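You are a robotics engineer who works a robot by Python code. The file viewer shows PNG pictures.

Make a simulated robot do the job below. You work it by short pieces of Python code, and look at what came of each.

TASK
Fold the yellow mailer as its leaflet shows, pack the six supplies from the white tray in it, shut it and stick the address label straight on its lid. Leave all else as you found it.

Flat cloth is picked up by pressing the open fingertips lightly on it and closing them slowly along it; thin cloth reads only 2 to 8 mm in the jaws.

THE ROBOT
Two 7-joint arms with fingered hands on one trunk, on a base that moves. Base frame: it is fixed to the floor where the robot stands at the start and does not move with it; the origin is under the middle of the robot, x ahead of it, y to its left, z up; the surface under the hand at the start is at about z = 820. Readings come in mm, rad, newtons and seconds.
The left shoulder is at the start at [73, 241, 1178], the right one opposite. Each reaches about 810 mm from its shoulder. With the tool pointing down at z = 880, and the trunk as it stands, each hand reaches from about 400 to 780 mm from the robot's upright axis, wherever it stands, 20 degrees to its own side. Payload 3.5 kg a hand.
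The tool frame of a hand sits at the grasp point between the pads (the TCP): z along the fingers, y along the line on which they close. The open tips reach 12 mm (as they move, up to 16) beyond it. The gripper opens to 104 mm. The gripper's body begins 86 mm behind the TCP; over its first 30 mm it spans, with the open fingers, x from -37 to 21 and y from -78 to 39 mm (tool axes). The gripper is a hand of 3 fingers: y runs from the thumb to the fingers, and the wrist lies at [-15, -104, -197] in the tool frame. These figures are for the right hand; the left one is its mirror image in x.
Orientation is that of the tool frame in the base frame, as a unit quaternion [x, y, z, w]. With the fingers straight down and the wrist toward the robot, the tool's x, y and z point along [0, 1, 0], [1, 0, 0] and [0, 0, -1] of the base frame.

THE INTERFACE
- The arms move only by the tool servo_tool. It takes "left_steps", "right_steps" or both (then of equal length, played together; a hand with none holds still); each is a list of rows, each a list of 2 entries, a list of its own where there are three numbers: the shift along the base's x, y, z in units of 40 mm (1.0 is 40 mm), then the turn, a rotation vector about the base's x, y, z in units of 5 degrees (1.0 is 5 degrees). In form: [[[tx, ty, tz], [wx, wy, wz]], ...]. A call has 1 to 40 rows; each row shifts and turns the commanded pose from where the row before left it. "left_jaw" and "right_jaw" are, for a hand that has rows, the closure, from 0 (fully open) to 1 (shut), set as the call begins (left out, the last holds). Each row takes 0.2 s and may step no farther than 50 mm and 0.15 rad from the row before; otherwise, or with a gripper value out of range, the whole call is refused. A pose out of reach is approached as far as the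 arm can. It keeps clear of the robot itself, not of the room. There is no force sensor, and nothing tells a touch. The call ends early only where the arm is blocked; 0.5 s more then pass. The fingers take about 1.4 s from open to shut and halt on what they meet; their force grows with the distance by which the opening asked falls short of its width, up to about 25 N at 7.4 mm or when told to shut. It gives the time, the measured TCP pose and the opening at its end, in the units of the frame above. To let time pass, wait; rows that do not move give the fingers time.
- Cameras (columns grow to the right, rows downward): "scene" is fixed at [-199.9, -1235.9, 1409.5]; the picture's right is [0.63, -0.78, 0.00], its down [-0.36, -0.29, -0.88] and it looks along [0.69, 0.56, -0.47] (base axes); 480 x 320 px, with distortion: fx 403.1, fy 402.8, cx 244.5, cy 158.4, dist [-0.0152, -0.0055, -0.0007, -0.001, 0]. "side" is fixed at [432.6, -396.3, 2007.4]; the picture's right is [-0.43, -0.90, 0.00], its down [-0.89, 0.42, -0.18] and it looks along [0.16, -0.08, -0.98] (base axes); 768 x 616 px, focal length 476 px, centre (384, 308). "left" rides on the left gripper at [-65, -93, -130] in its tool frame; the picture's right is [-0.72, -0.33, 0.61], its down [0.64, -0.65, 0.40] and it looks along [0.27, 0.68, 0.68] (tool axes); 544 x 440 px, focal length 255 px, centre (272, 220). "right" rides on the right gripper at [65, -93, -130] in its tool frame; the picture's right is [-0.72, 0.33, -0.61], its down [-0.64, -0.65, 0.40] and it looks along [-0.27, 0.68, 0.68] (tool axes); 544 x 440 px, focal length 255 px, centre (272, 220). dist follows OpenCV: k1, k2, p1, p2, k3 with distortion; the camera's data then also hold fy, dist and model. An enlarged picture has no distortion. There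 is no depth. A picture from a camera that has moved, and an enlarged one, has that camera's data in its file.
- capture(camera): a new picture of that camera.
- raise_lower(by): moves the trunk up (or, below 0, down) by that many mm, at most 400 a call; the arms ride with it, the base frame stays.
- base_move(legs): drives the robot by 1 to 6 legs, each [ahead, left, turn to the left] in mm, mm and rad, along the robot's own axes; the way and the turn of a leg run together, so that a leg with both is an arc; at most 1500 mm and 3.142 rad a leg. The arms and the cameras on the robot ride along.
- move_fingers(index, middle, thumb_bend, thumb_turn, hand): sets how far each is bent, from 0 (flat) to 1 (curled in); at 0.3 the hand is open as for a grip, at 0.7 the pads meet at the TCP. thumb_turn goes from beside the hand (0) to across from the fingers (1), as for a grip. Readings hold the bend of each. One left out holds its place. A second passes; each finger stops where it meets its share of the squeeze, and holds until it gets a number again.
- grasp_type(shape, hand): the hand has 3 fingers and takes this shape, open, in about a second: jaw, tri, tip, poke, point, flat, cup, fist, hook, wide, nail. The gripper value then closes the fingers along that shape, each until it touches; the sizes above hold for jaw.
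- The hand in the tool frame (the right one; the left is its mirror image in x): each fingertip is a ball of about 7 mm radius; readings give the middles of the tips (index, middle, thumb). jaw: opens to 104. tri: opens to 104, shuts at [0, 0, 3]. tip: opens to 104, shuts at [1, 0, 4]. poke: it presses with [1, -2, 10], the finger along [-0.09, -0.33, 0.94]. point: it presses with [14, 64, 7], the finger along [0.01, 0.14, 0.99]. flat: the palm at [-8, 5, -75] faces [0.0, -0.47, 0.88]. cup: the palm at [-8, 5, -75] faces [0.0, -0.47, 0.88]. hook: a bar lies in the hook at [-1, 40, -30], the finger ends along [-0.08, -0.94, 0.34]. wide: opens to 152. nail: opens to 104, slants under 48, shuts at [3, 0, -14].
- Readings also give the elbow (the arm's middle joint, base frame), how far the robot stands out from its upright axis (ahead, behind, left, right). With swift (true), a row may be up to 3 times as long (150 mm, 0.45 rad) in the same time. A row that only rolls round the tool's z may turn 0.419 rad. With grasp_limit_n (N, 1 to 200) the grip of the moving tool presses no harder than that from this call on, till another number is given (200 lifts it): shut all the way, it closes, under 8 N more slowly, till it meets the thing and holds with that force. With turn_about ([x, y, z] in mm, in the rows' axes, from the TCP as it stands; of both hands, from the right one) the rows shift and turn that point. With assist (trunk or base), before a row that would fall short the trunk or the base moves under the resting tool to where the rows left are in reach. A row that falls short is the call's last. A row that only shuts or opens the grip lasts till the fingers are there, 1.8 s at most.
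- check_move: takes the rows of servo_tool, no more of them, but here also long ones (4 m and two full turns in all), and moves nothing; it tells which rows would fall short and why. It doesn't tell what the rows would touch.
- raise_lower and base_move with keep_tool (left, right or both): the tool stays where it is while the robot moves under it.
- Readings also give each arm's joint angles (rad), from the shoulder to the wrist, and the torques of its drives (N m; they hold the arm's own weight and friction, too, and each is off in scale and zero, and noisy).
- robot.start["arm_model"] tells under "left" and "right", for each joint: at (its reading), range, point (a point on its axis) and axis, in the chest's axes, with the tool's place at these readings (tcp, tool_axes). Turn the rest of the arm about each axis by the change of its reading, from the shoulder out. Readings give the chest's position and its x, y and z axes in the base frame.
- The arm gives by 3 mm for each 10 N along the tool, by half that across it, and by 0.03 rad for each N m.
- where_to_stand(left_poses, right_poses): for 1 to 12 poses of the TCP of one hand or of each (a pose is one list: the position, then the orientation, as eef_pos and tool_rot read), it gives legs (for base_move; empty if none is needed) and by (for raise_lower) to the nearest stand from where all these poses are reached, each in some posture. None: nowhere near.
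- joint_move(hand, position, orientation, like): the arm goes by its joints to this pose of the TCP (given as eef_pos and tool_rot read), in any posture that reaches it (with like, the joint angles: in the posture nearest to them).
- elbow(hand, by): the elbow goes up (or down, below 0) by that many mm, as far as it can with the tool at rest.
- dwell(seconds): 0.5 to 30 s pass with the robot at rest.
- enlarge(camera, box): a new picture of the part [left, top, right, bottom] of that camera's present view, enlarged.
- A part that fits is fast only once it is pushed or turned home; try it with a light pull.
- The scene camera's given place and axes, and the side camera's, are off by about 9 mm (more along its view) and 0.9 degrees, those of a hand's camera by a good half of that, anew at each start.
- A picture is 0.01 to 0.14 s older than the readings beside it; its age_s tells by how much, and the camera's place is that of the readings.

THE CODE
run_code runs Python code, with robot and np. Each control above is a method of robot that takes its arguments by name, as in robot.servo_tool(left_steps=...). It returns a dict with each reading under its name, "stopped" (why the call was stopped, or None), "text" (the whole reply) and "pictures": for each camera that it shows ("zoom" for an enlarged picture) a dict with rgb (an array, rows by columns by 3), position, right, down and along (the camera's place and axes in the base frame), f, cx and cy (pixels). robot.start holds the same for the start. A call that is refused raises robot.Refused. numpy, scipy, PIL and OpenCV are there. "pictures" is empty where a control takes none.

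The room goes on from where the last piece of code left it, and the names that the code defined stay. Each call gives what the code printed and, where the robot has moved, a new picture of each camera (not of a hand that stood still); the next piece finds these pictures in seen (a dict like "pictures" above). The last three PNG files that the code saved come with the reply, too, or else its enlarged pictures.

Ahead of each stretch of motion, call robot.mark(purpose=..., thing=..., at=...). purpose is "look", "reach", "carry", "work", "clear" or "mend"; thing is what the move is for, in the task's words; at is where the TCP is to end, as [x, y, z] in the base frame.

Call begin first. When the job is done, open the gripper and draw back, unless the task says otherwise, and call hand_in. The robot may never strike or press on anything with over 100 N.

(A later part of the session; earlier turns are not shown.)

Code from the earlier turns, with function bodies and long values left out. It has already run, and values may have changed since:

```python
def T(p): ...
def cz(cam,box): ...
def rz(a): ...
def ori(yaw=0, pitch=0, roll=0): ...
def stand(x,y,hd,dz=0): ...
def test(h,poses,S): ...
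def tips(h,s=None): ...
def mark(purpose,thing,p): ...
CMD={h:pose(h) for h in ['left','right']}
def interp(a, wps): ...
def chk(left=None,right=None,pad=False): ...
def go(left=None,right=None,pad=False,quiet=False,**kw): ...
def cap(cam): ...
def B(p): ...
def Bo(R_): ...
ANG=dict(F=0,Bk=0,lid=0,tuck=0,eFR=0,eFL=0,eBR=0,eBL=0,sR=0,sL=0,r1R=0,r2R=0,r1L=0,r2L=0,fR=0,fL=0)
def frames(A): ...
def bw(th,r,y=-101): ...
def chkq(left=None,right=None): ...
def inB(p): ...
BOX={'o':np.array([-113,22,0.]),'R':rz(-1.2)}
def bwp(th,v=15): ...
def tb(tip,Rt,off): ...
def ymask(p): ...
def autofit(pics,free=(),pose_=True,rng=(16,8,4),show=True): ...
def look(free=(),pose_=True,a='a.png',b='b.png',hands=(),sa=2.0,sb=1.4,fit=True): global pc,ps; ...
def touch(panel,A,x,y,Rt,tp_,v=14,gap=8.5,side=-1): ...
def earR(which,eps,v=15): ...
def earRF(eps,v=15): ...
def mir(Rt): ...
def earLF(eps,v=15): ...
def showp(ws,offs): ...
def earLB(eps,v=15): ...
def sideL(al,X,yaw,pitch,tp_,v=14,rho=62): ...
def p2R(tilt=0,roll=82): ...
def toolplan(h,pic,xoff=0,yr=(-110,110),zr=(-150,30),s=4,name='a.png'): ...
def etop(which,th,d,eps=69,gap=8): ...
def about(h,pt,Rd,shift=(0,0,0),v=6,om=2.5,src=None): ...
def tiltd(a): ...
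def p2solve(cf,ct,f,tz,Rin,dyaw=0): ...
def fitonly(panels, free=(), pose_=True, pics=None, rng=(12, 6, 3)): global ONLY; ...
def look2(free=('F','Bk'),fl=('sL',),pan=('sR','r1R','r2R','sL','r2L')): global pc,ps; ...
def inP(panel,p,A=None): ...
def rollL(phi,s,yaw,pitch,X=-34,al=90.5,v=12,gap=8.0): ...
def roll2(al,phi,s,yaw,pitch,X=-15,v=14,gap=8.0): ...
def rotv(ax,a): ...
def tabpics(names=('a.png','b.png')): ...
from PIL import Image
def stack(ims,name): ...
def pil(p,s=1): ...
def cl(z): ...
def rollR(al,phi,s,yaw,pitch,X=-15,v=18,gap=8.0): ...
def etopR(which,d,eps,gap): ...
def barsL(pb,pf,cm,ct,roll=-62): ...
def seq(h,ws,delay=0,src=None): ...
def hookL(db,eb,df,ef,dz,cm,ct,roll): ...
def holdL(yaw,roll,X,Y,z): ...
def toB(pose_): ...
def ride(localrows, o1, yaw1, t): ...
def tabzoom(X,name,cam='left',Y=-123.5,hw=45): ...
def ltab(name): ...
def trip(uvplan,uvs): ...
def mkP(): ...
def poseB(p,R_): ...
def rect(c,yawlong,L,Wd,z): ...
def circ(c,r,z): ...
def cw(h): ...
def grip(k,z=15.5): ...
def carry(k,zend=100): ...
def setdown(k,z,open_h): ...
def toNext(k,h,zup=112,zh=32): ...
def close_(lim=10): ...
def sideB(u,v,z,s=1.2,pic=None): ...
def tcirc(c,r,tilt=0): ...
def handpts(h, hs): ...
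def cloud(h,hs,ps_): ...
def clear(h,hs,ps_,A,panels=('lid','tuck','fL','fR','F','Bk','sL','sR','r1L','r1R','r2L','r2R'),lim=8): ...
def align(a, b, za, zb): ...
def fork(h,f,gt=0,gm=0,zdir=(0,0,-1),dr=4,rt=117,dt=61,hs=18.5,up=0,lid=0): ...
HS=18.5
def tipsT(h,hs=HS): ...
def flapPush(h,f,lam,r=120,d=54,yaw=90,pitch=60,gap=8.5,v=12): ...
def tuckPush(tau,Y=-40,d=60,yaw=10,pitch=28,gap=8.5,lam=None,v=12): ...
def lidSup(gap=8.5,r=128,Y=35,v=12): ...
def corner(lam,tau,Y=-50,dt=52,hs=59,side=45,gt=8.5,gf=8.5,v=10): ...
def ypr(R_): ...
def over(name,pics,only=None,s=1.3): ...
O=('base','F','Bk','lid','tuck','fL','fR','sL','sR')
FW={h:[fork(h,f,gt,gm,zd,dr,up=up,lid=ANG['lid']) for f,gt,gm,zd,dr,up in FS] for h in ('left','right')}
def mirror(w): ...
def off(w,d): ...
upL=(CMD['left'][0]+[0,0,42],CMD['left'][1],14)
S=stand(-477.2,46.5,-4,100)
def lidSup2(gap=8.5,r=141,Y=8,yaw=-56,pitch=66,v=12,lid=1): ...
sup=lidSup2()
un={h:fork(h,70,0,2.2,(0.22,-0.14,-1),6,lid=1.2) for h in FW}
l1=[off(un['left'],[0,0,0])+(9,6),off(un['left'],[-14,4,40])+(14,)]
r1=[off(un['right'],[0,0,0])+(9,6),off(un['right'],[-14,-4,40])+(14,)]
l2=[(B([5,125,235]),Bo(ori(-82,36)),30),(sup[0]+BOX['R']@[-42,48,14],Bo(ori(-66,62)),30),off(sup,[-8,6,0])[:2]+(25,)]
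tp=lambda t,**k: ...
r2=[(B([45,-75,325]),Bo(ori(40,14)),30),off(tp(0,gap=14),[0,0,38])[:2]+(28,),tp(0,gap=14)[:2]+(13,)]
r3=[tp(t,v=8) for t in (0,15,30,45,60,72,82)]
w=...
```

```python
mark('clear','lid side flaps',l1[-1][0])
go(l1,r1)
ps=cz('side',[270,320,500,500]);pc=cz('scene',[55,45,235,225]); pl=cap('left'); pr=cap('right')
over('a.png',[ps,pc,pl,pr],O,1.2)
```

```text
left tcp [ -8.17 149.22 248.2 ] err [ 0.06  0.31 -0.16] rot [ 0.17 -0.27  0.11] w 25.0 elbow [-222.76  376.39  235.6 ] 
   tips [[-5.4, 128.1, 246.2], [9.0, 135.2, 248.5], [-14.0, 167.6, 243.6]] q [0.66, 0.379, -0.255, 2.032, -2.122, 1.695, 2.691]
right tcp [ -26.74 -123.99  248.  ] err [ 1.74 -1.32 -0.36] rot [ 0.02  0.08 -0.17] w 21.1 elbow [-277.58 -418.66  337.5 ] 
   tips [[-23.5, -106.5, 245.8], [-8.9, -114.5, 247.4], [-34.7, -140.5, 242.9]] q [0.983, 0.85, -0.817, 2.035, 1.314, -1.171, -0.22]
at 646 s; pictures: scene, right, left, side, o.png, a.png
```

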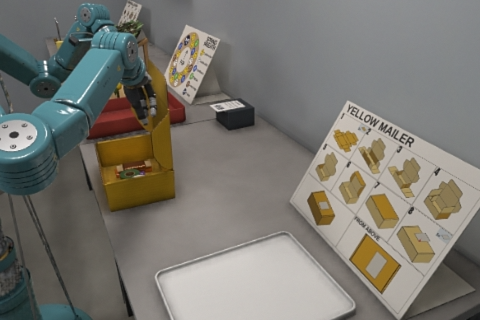

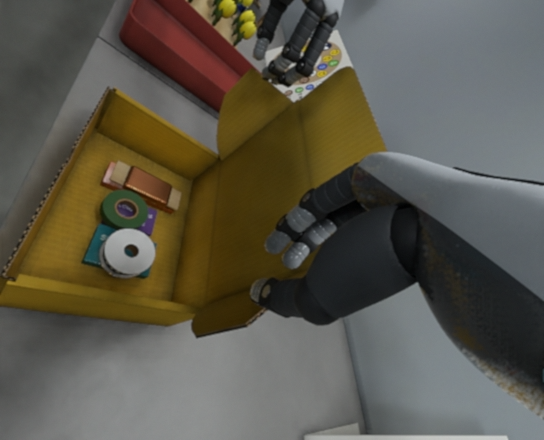

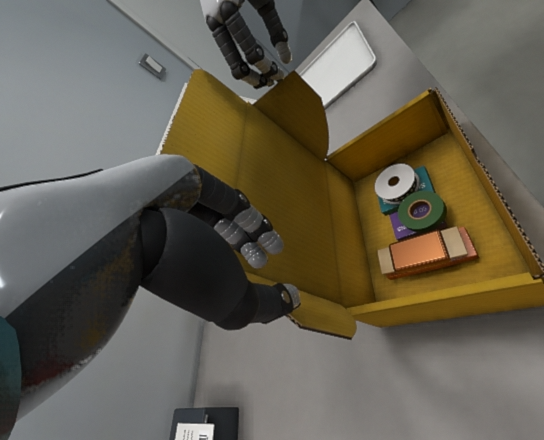

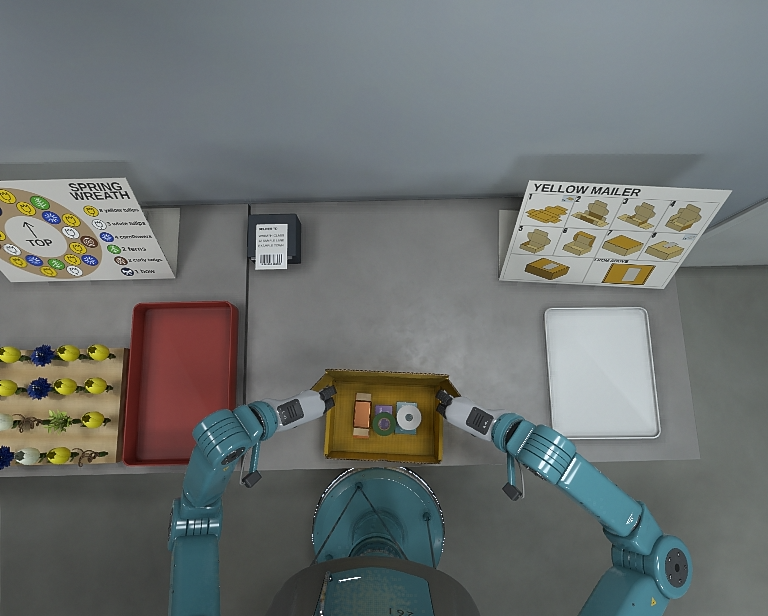

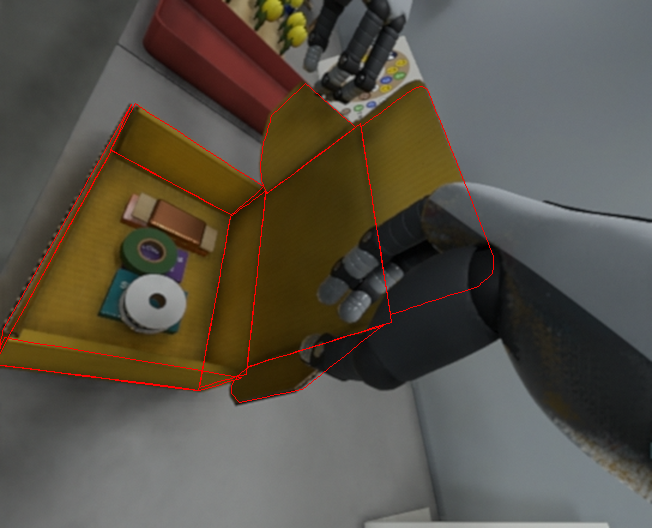

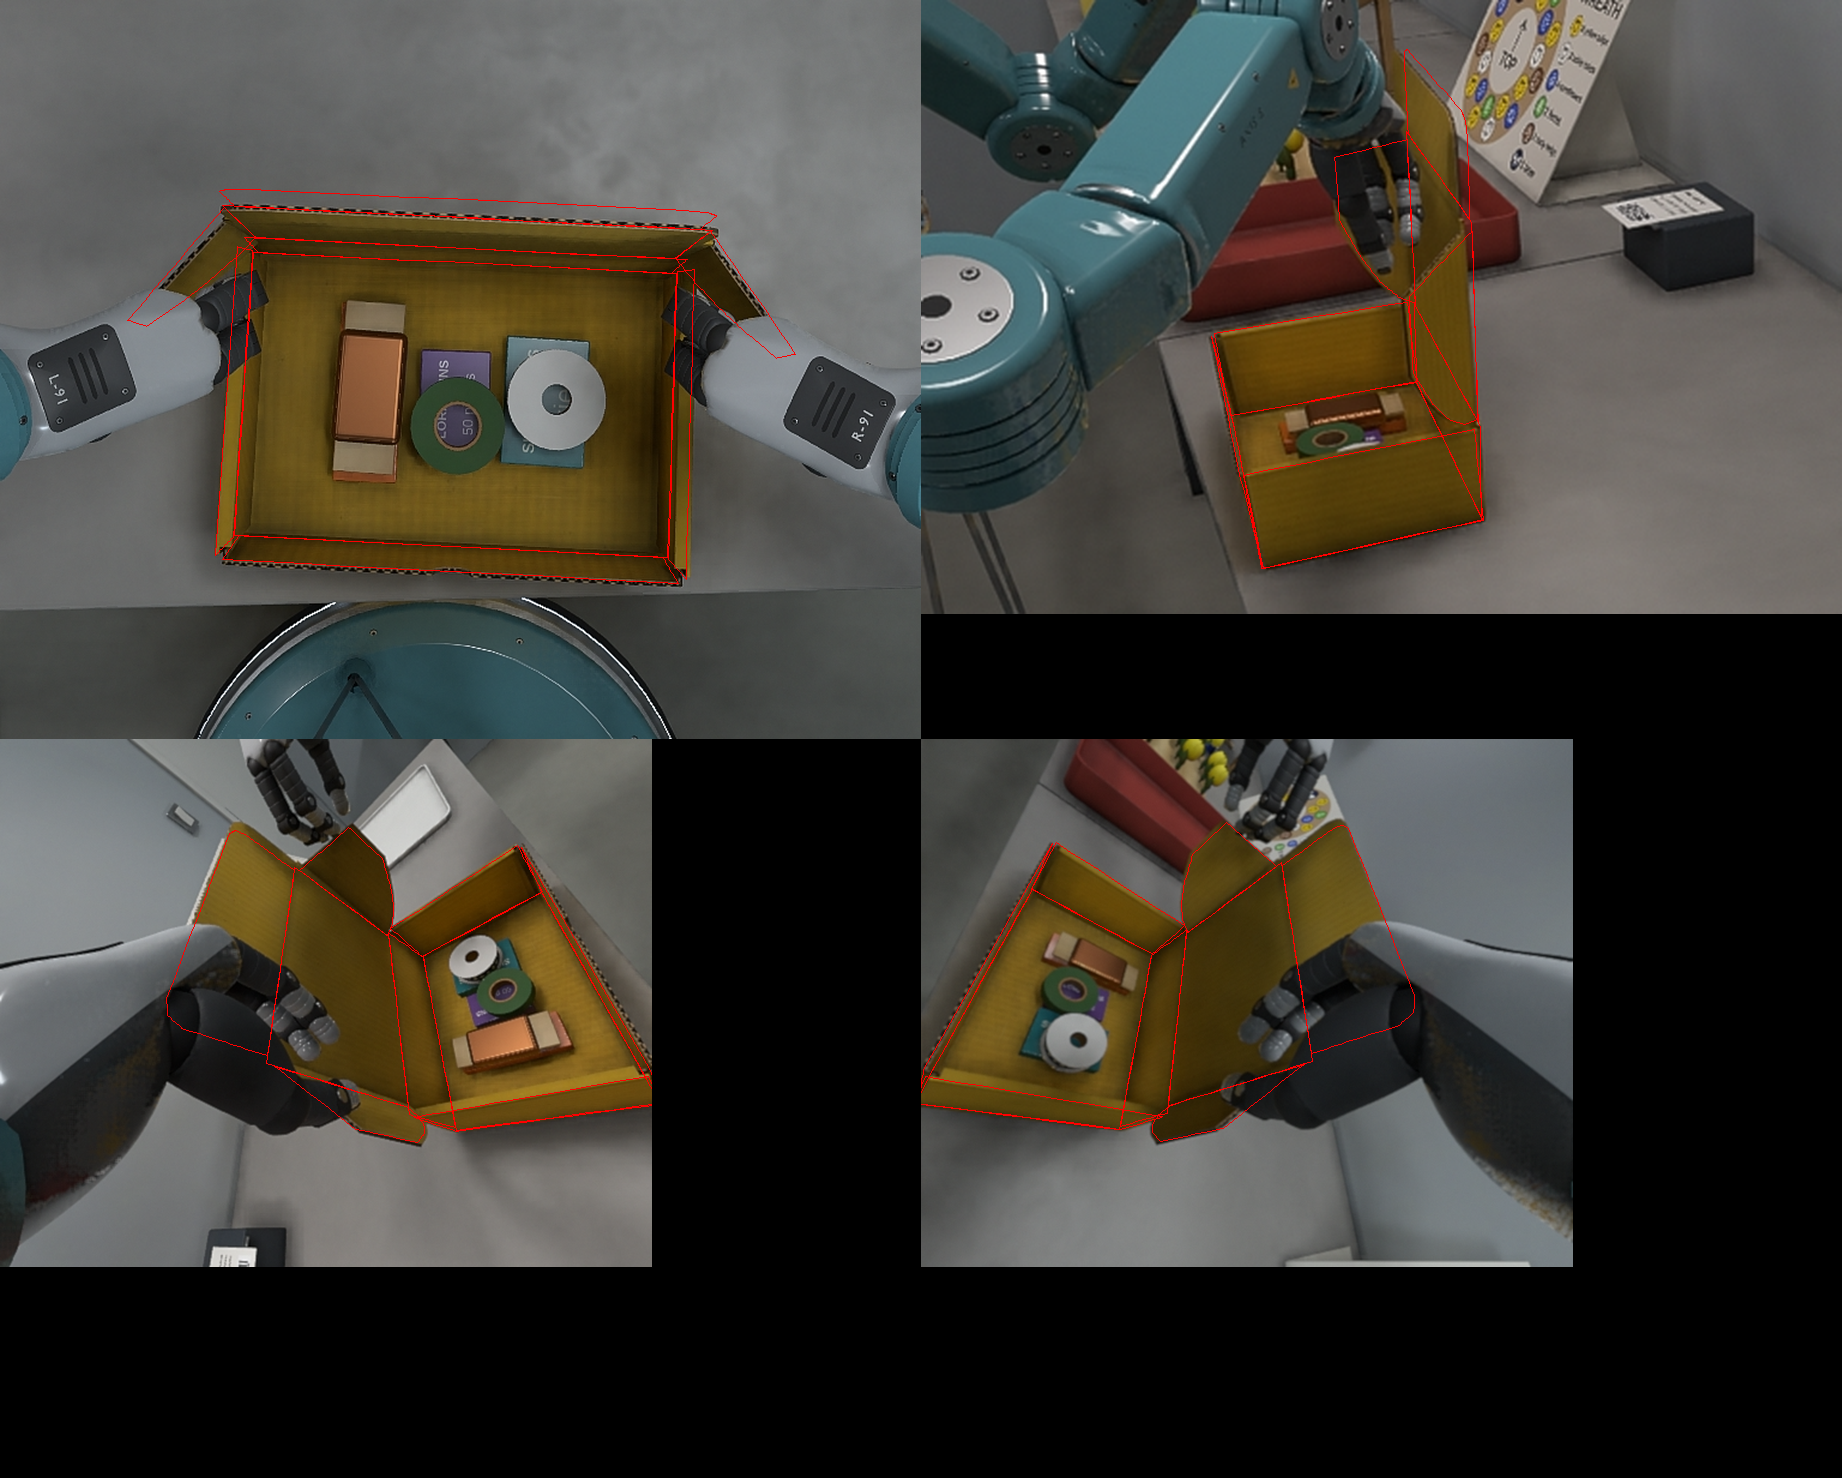

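```python
ANG.update(lid=3.3,fL=48,fR=48)
sup=lidSup2(r=134,Y=6,yaw=-47,pitch=68,lid=2.5)
l2=[(B([5,125,235]),Bo(ori(-82,36)),30),(sup[0]+BOX['R']@[-42,45,20],Bo(ori(-62,62)),30),off(sup,[-10,6,2])[:2]+(25,),sup[:2]+(6,)]
tp=lambda t,**k: tuckPush(t,Y=4,yaw=15,lam=3.3,**k)
r2=[(B([40,-75,332]),Bo(ori(40,14)),30),off(tp(0,gap=15),[0,0,42])[:2]+(28,),tp(0,gap=15)[:2]+(13,)]
r3=[tp(t,v=8) for t in (0,15,30,45,60,72,80)]
ok=chk(l2,r2)
for h,a,hs in (('left',l2,59),('right',r2,18.5)):
    for w in interp(CMD[h],a):
        c=clear(h,hs,w,dict(ANG,fL=52,fR=52),lim=14)
        if c: print(h,inB(w[0]).round(),c)
ok2=chk(seq('left',l2)+[sup+()]*1,None)
if ok:
    mark('reach','lid tuck',r2[-1][0])
    go(l2,r2,left_jaw=0.0)
    for h in FW: print(h,inB(tips(h)).round(1).tolist())
    ps=cz('side',[270,320,500,500]);pc=cz('scene',[55,45,235,225]); pl=cap('left'); pr=cap('right')
    over('a.png',[ps,pc,pl,pr],O,1.2)
```

```text
15 rows: every row is in reach
left [ 51.  23. 166.] ['lid/mid0.0 8']
left [ 56.  20. 165.] ['lid/mid0.0 3']
left [ 61.  17. 164.] ['lid/mid0.0 -2', 'tuck/mid1.0 13']
right [ 67. -37. 338.] ['tuck/mid0.0 11']
right [ 95.   2. 343.] ['tuck/thm0.0 10']
right [ 95.   2. 333.] ['tuck/thm0.0 7']
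right [ 95.   2. 322.] ['tuck/idx0.0 7']
right [ 95.   2. 312.] ['tuck/idx0.0 6']
right [ 95.   2. 301.] ['tuck/idx0.0 6']
16 rows: every row is in reach
left tcp [  8.6   29.46 162.8 ] err [ 0.43  0.89 -1.45] rot [ 0.22 -0.15  0.25] w 97.7 elbow [-390.71  283.41  153.3 ] 
   tips [[19.8, 5.9, 216.8], [33.9, 15.8, 215.9], [-5.1, 45.8, 108.1]] q [0.056, 0.019, -0.187, 1.648, -1.196, 0.661, 1.311]
right tcp [ 41.34   8.57 300.8 ] err [ 1.17 -1.89 -0.33] rot [ 0.12 -0.16  0.11] w 21.2 elbow [-195.94 -288.36  308.  ] 
   tips [[58.0, 17.6, 305.2], [59.5, 0.8, 305.2], [26.5, 5.4, 289.3]] q [1.082, 0.337, -1.094, 2.07, 0.145, -1.504, 1.026]
left [[74.6, -4.4, 216.8], [87.9, 6.6, 215.9], [46.8, 33.6, 108.1]]
right [[111.9, 10.1, 305.2], [114.6, -6.5, 305.2], [81.4, -4.3, 289.3]]
at 652 s; pictures: scene, right, left, side, o.png, a.png
```

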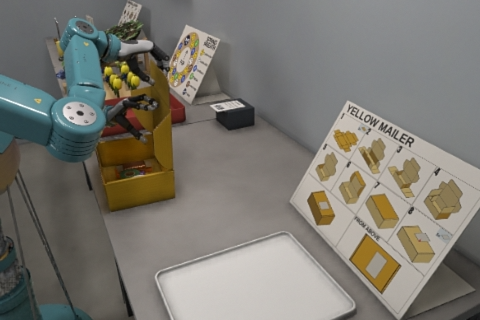

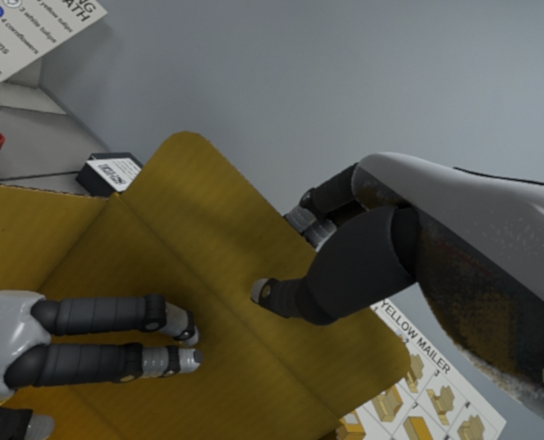

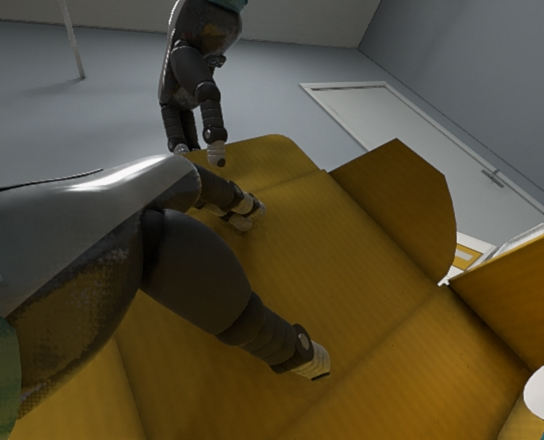

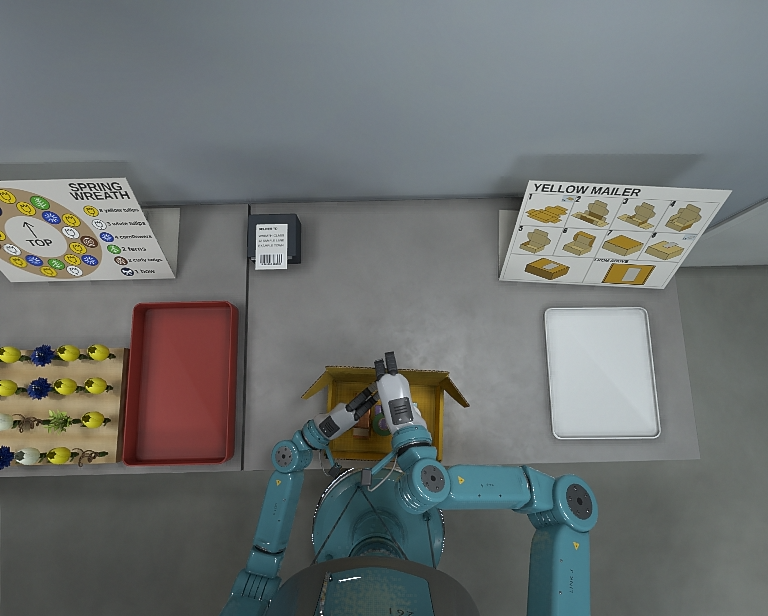

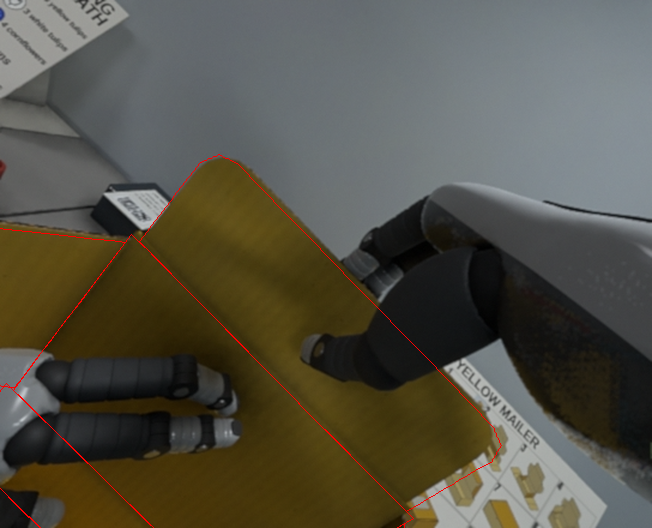

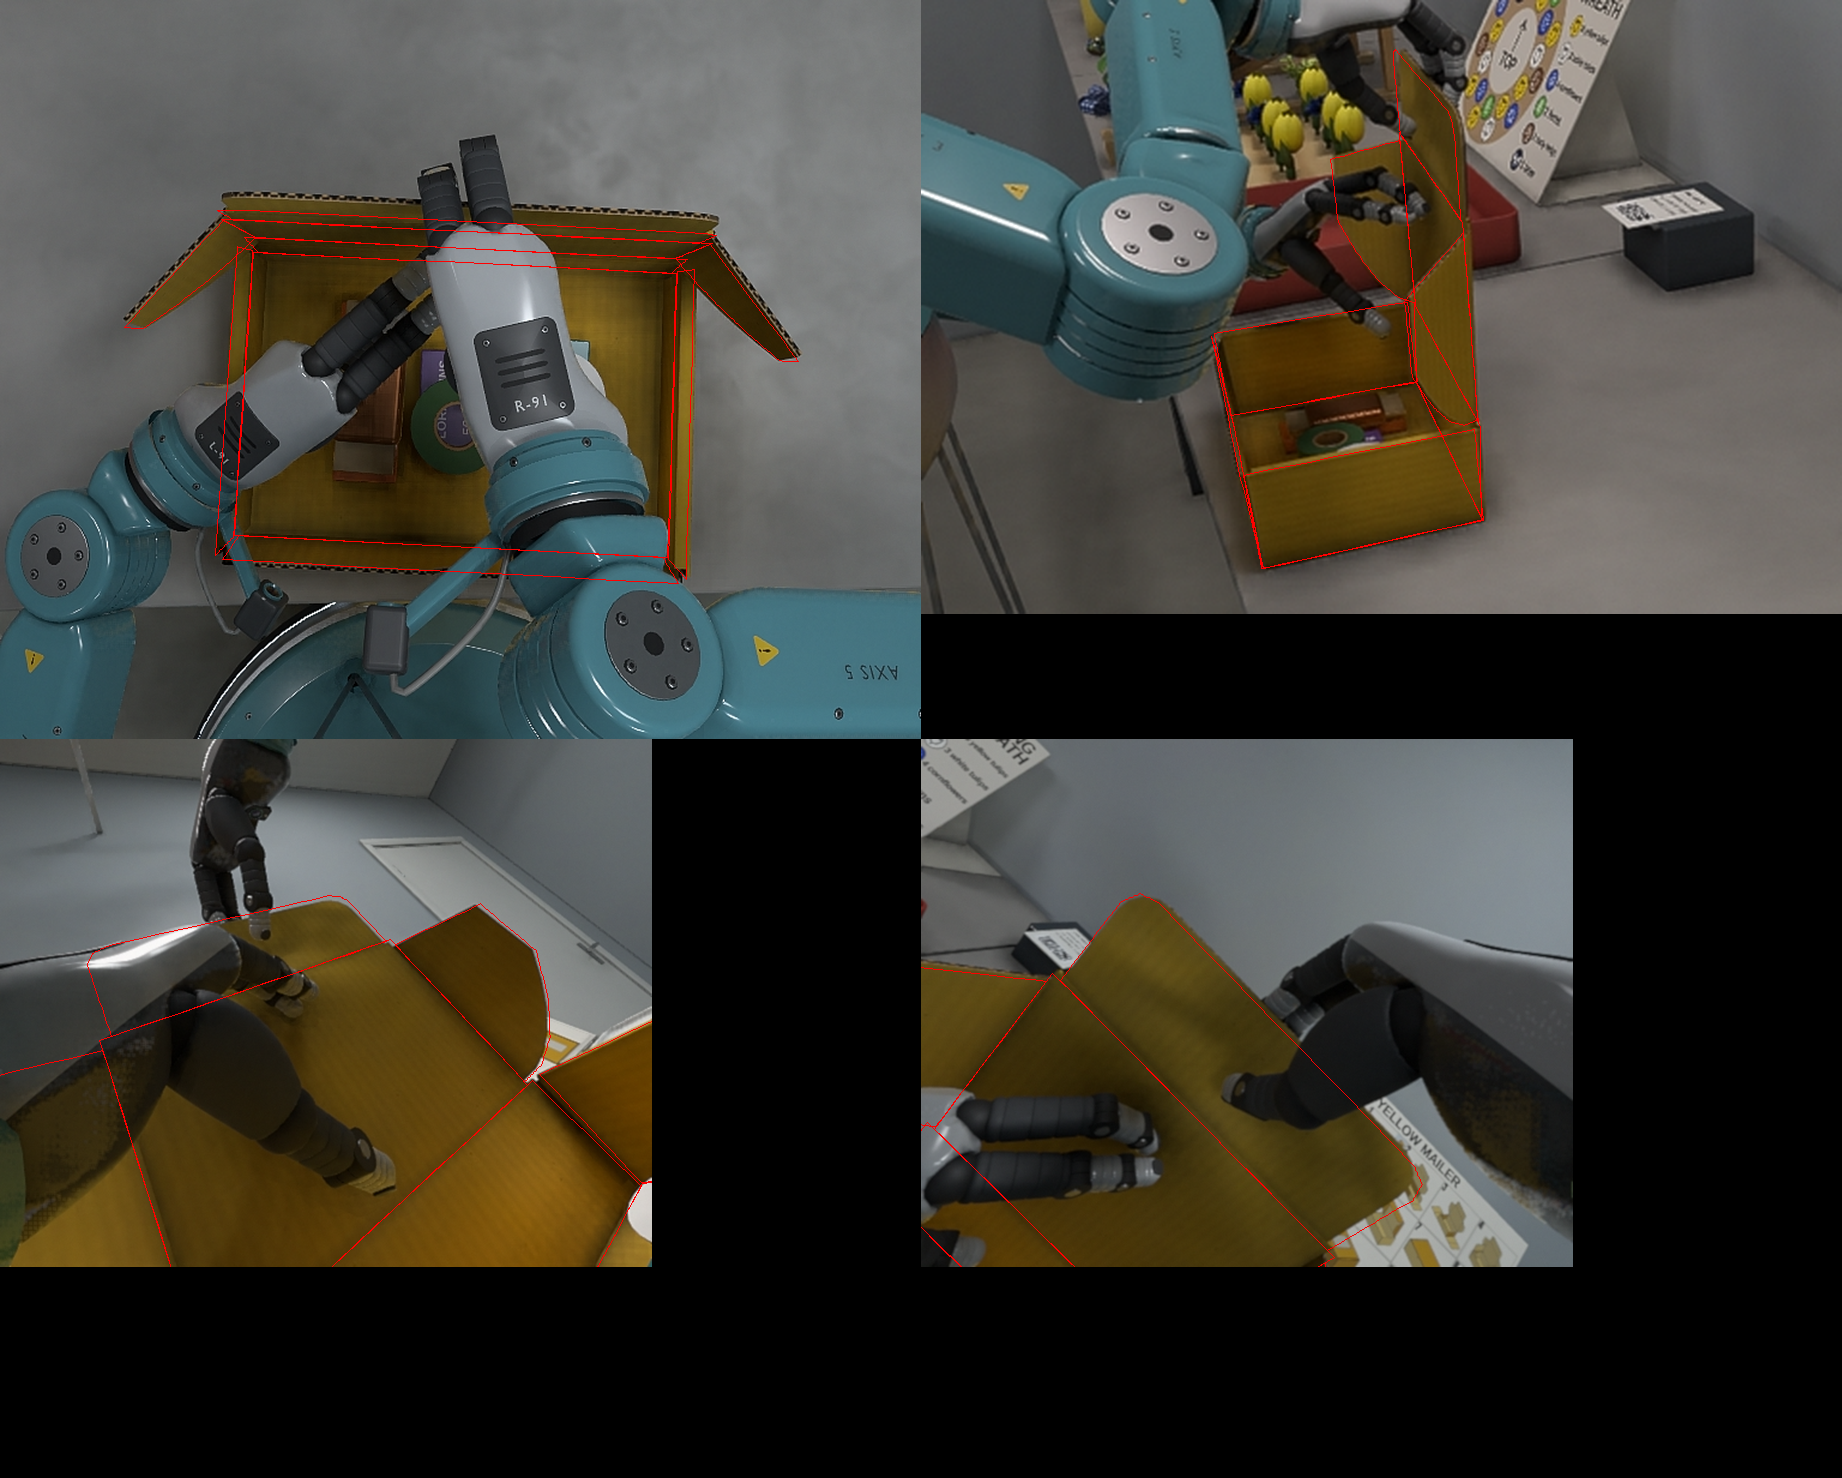

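```python
ANG['lid']=2
tp=lambda t,**k: tuckPush(t,Y=5,yaw=15,lam=2.5,**k)
r3=[tp(t,v=8) for t in (0,15,30,45)]
print(chkq(None,r3+[tp(60),tp(80)]))
mark('work','lid tuck',tp(80)[0])
go(None,r3)
for h in FW: print(h,inB(tips(h)).round(1).tolist())
ANG['tuck']=43
ps=cz('side',[270,320,500,500]);pc=cz('scene',[55,45,235,225]); pl=cap('left'); pr=cap('right')
over('a.png',[ps,pc,pl,pr],O,1.2)
```

```text
every row is in reach
right tcp [ -6.78  13.31 291.5 ] err [ 2.55 -1.85 -0.81] rot [ 0.08 -0.36 -0.17] w 21.3 elbow [-204.25 -286.77  296.4 ] 
   tips [[9.9, 22.2, 295.9], [11.7, 5.8, 296.7], [-21.6, 10.2, 279.9]] q [1.04, 0.34, -1.152, 2.238, 0.07, -1.646, 1.082]
left [[72.9, -3.2, 216.0], [85.8, 9.1, 213.6], [45.6, 34.7, 107.1]]
right [[63.6, 11.2, 295.9], [66.5, -5.1, 296.7], [33.0, -3.1, 279.9]]
at 659 s; pictures: scene, right, side, o.png, a.png
```

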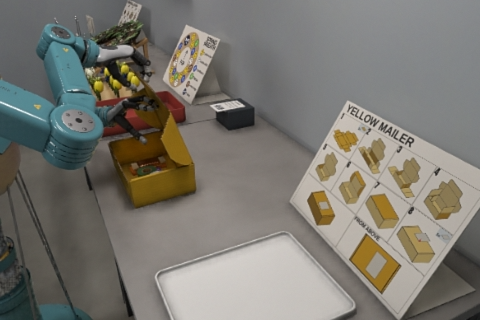

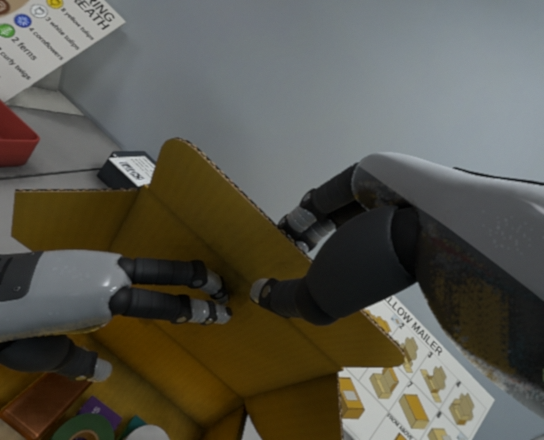

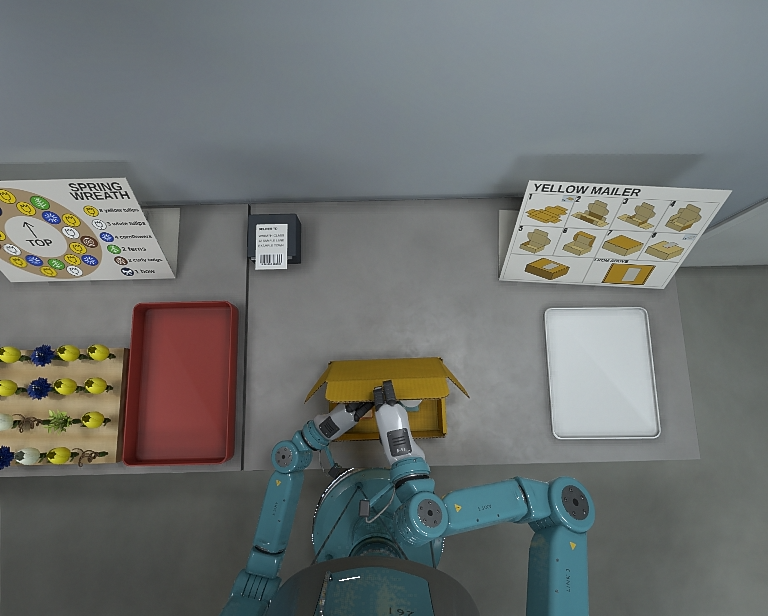

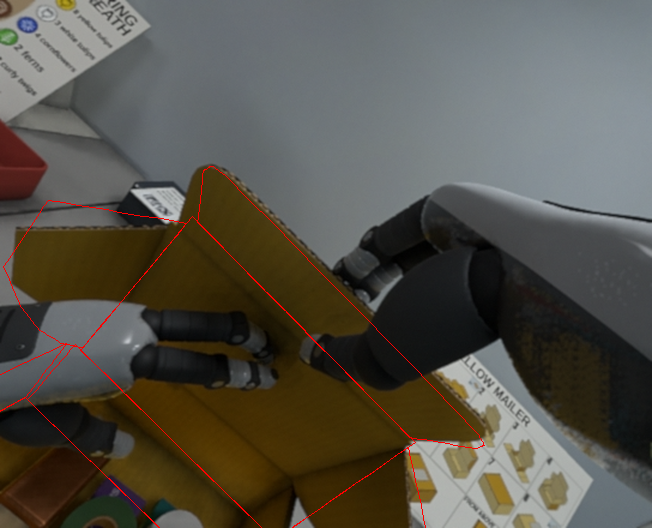

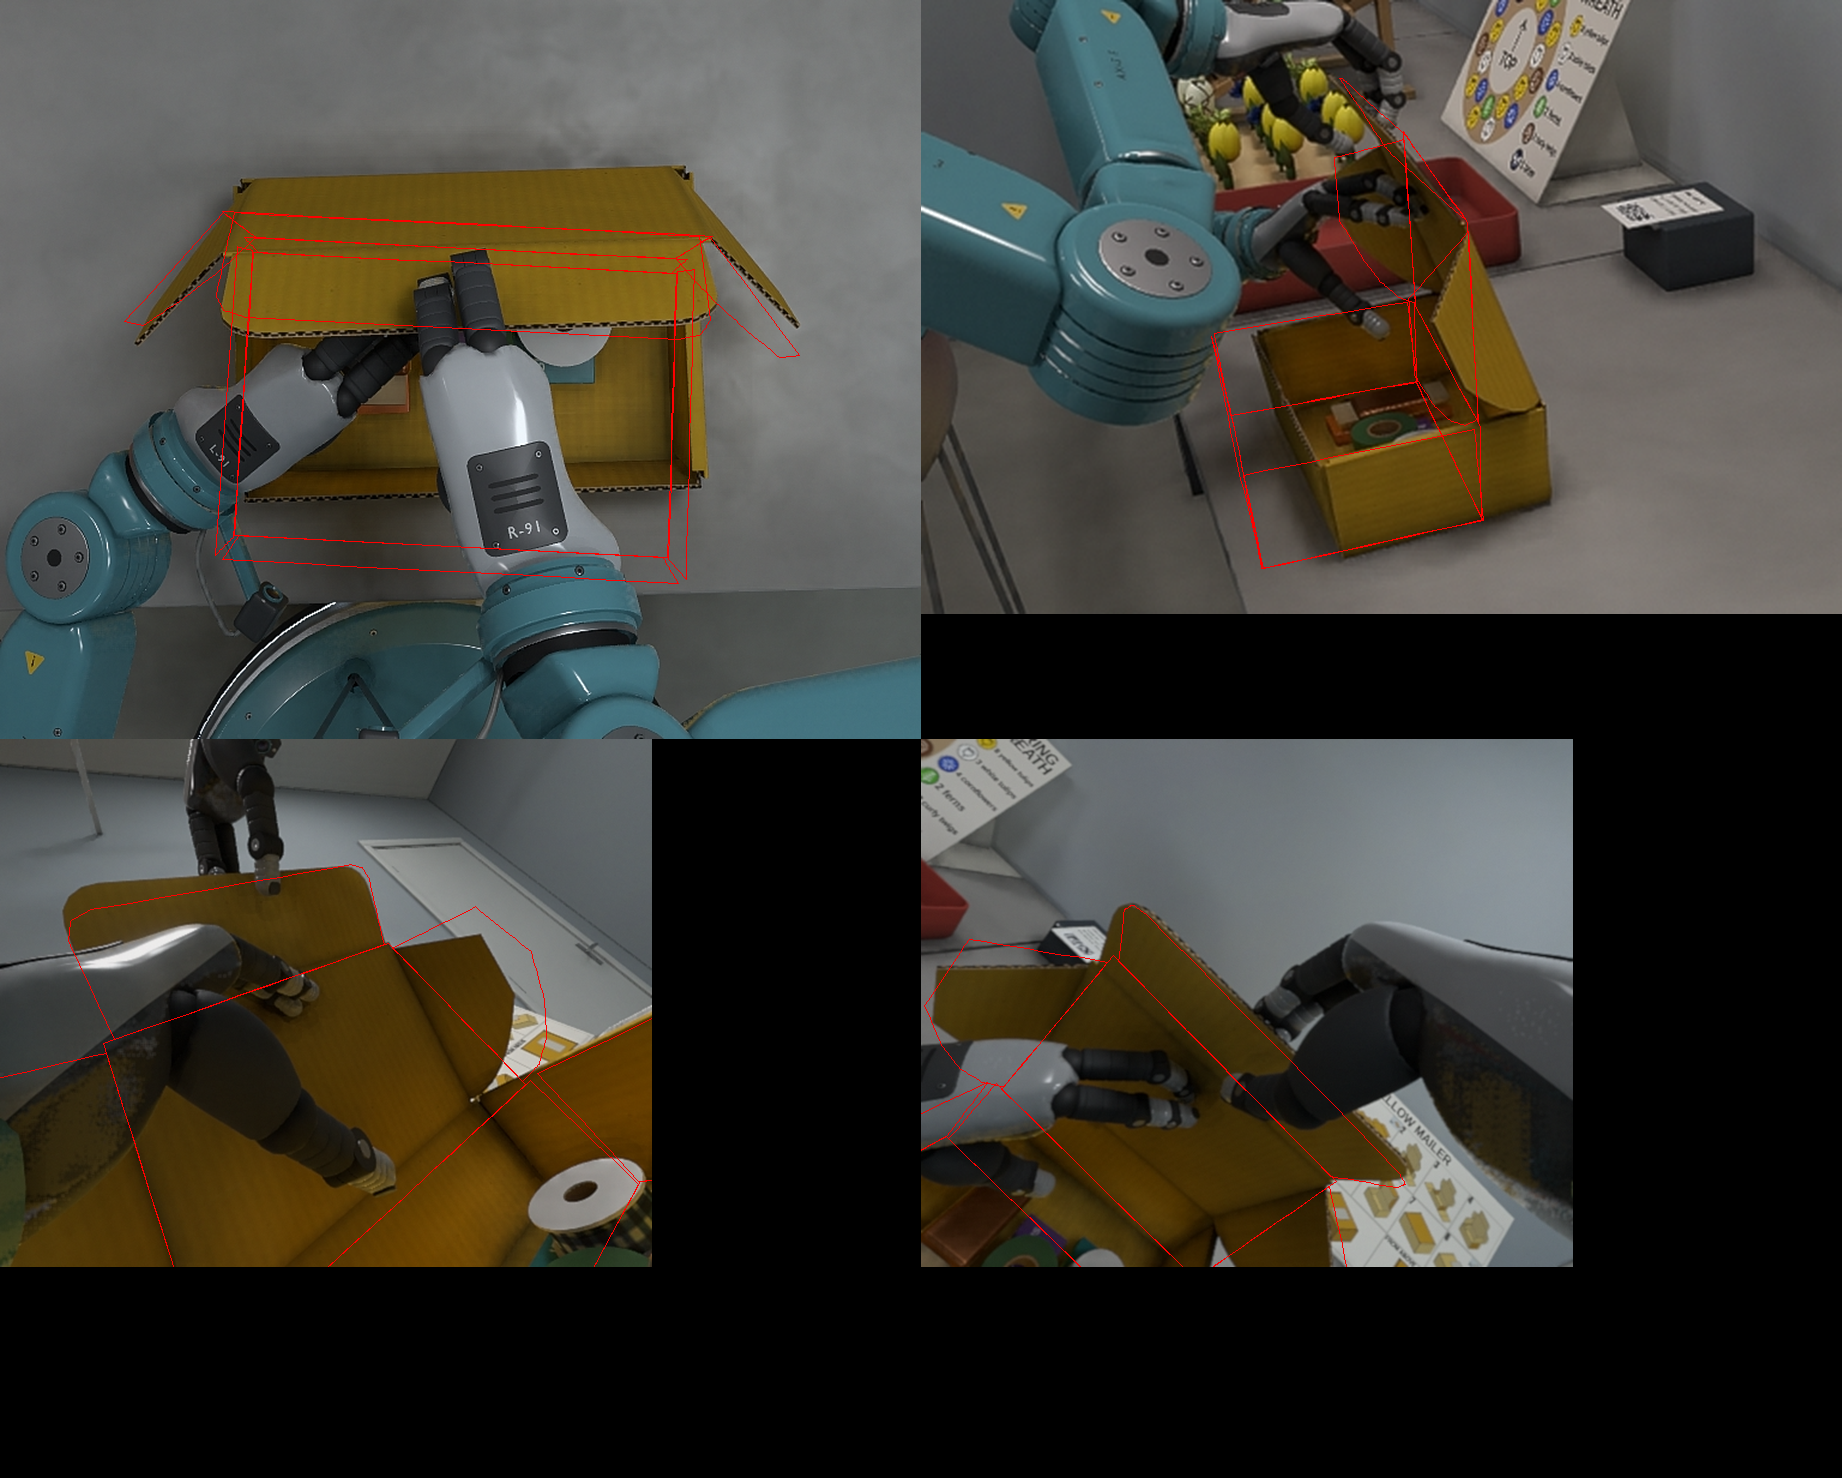

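```python
ps=cz('side',[290,330,480,470]);pc=cz('scene',[85,75,225,215])
BOX['o']=np.array([-3.,8,0]); BOX['R']=rz(0); ANG.update(lid=25,tuck=20)
fitonly(('F','fL','fR','sL','sR','lid','tuck'),('lid','tuck','fL','fR'),pics=[ps,pc,pl,pr],rng=(25,12,6,3))
over('a.png',[ps,pc,pl,pr],O,1.2)
pil(pc).resize((1200,800),Image.LANCZOS).save('b.png')
```

```text
auto {'x': -5.4, 'y': 9.1, 'yaw': 1.2, 'lid': 22.5, 'tuck': 14.0, 'fL': 46.8, 'fR': 48.7} n 279 med 0.85
at 661 s; pictures: o.png, a.png, b.png
```

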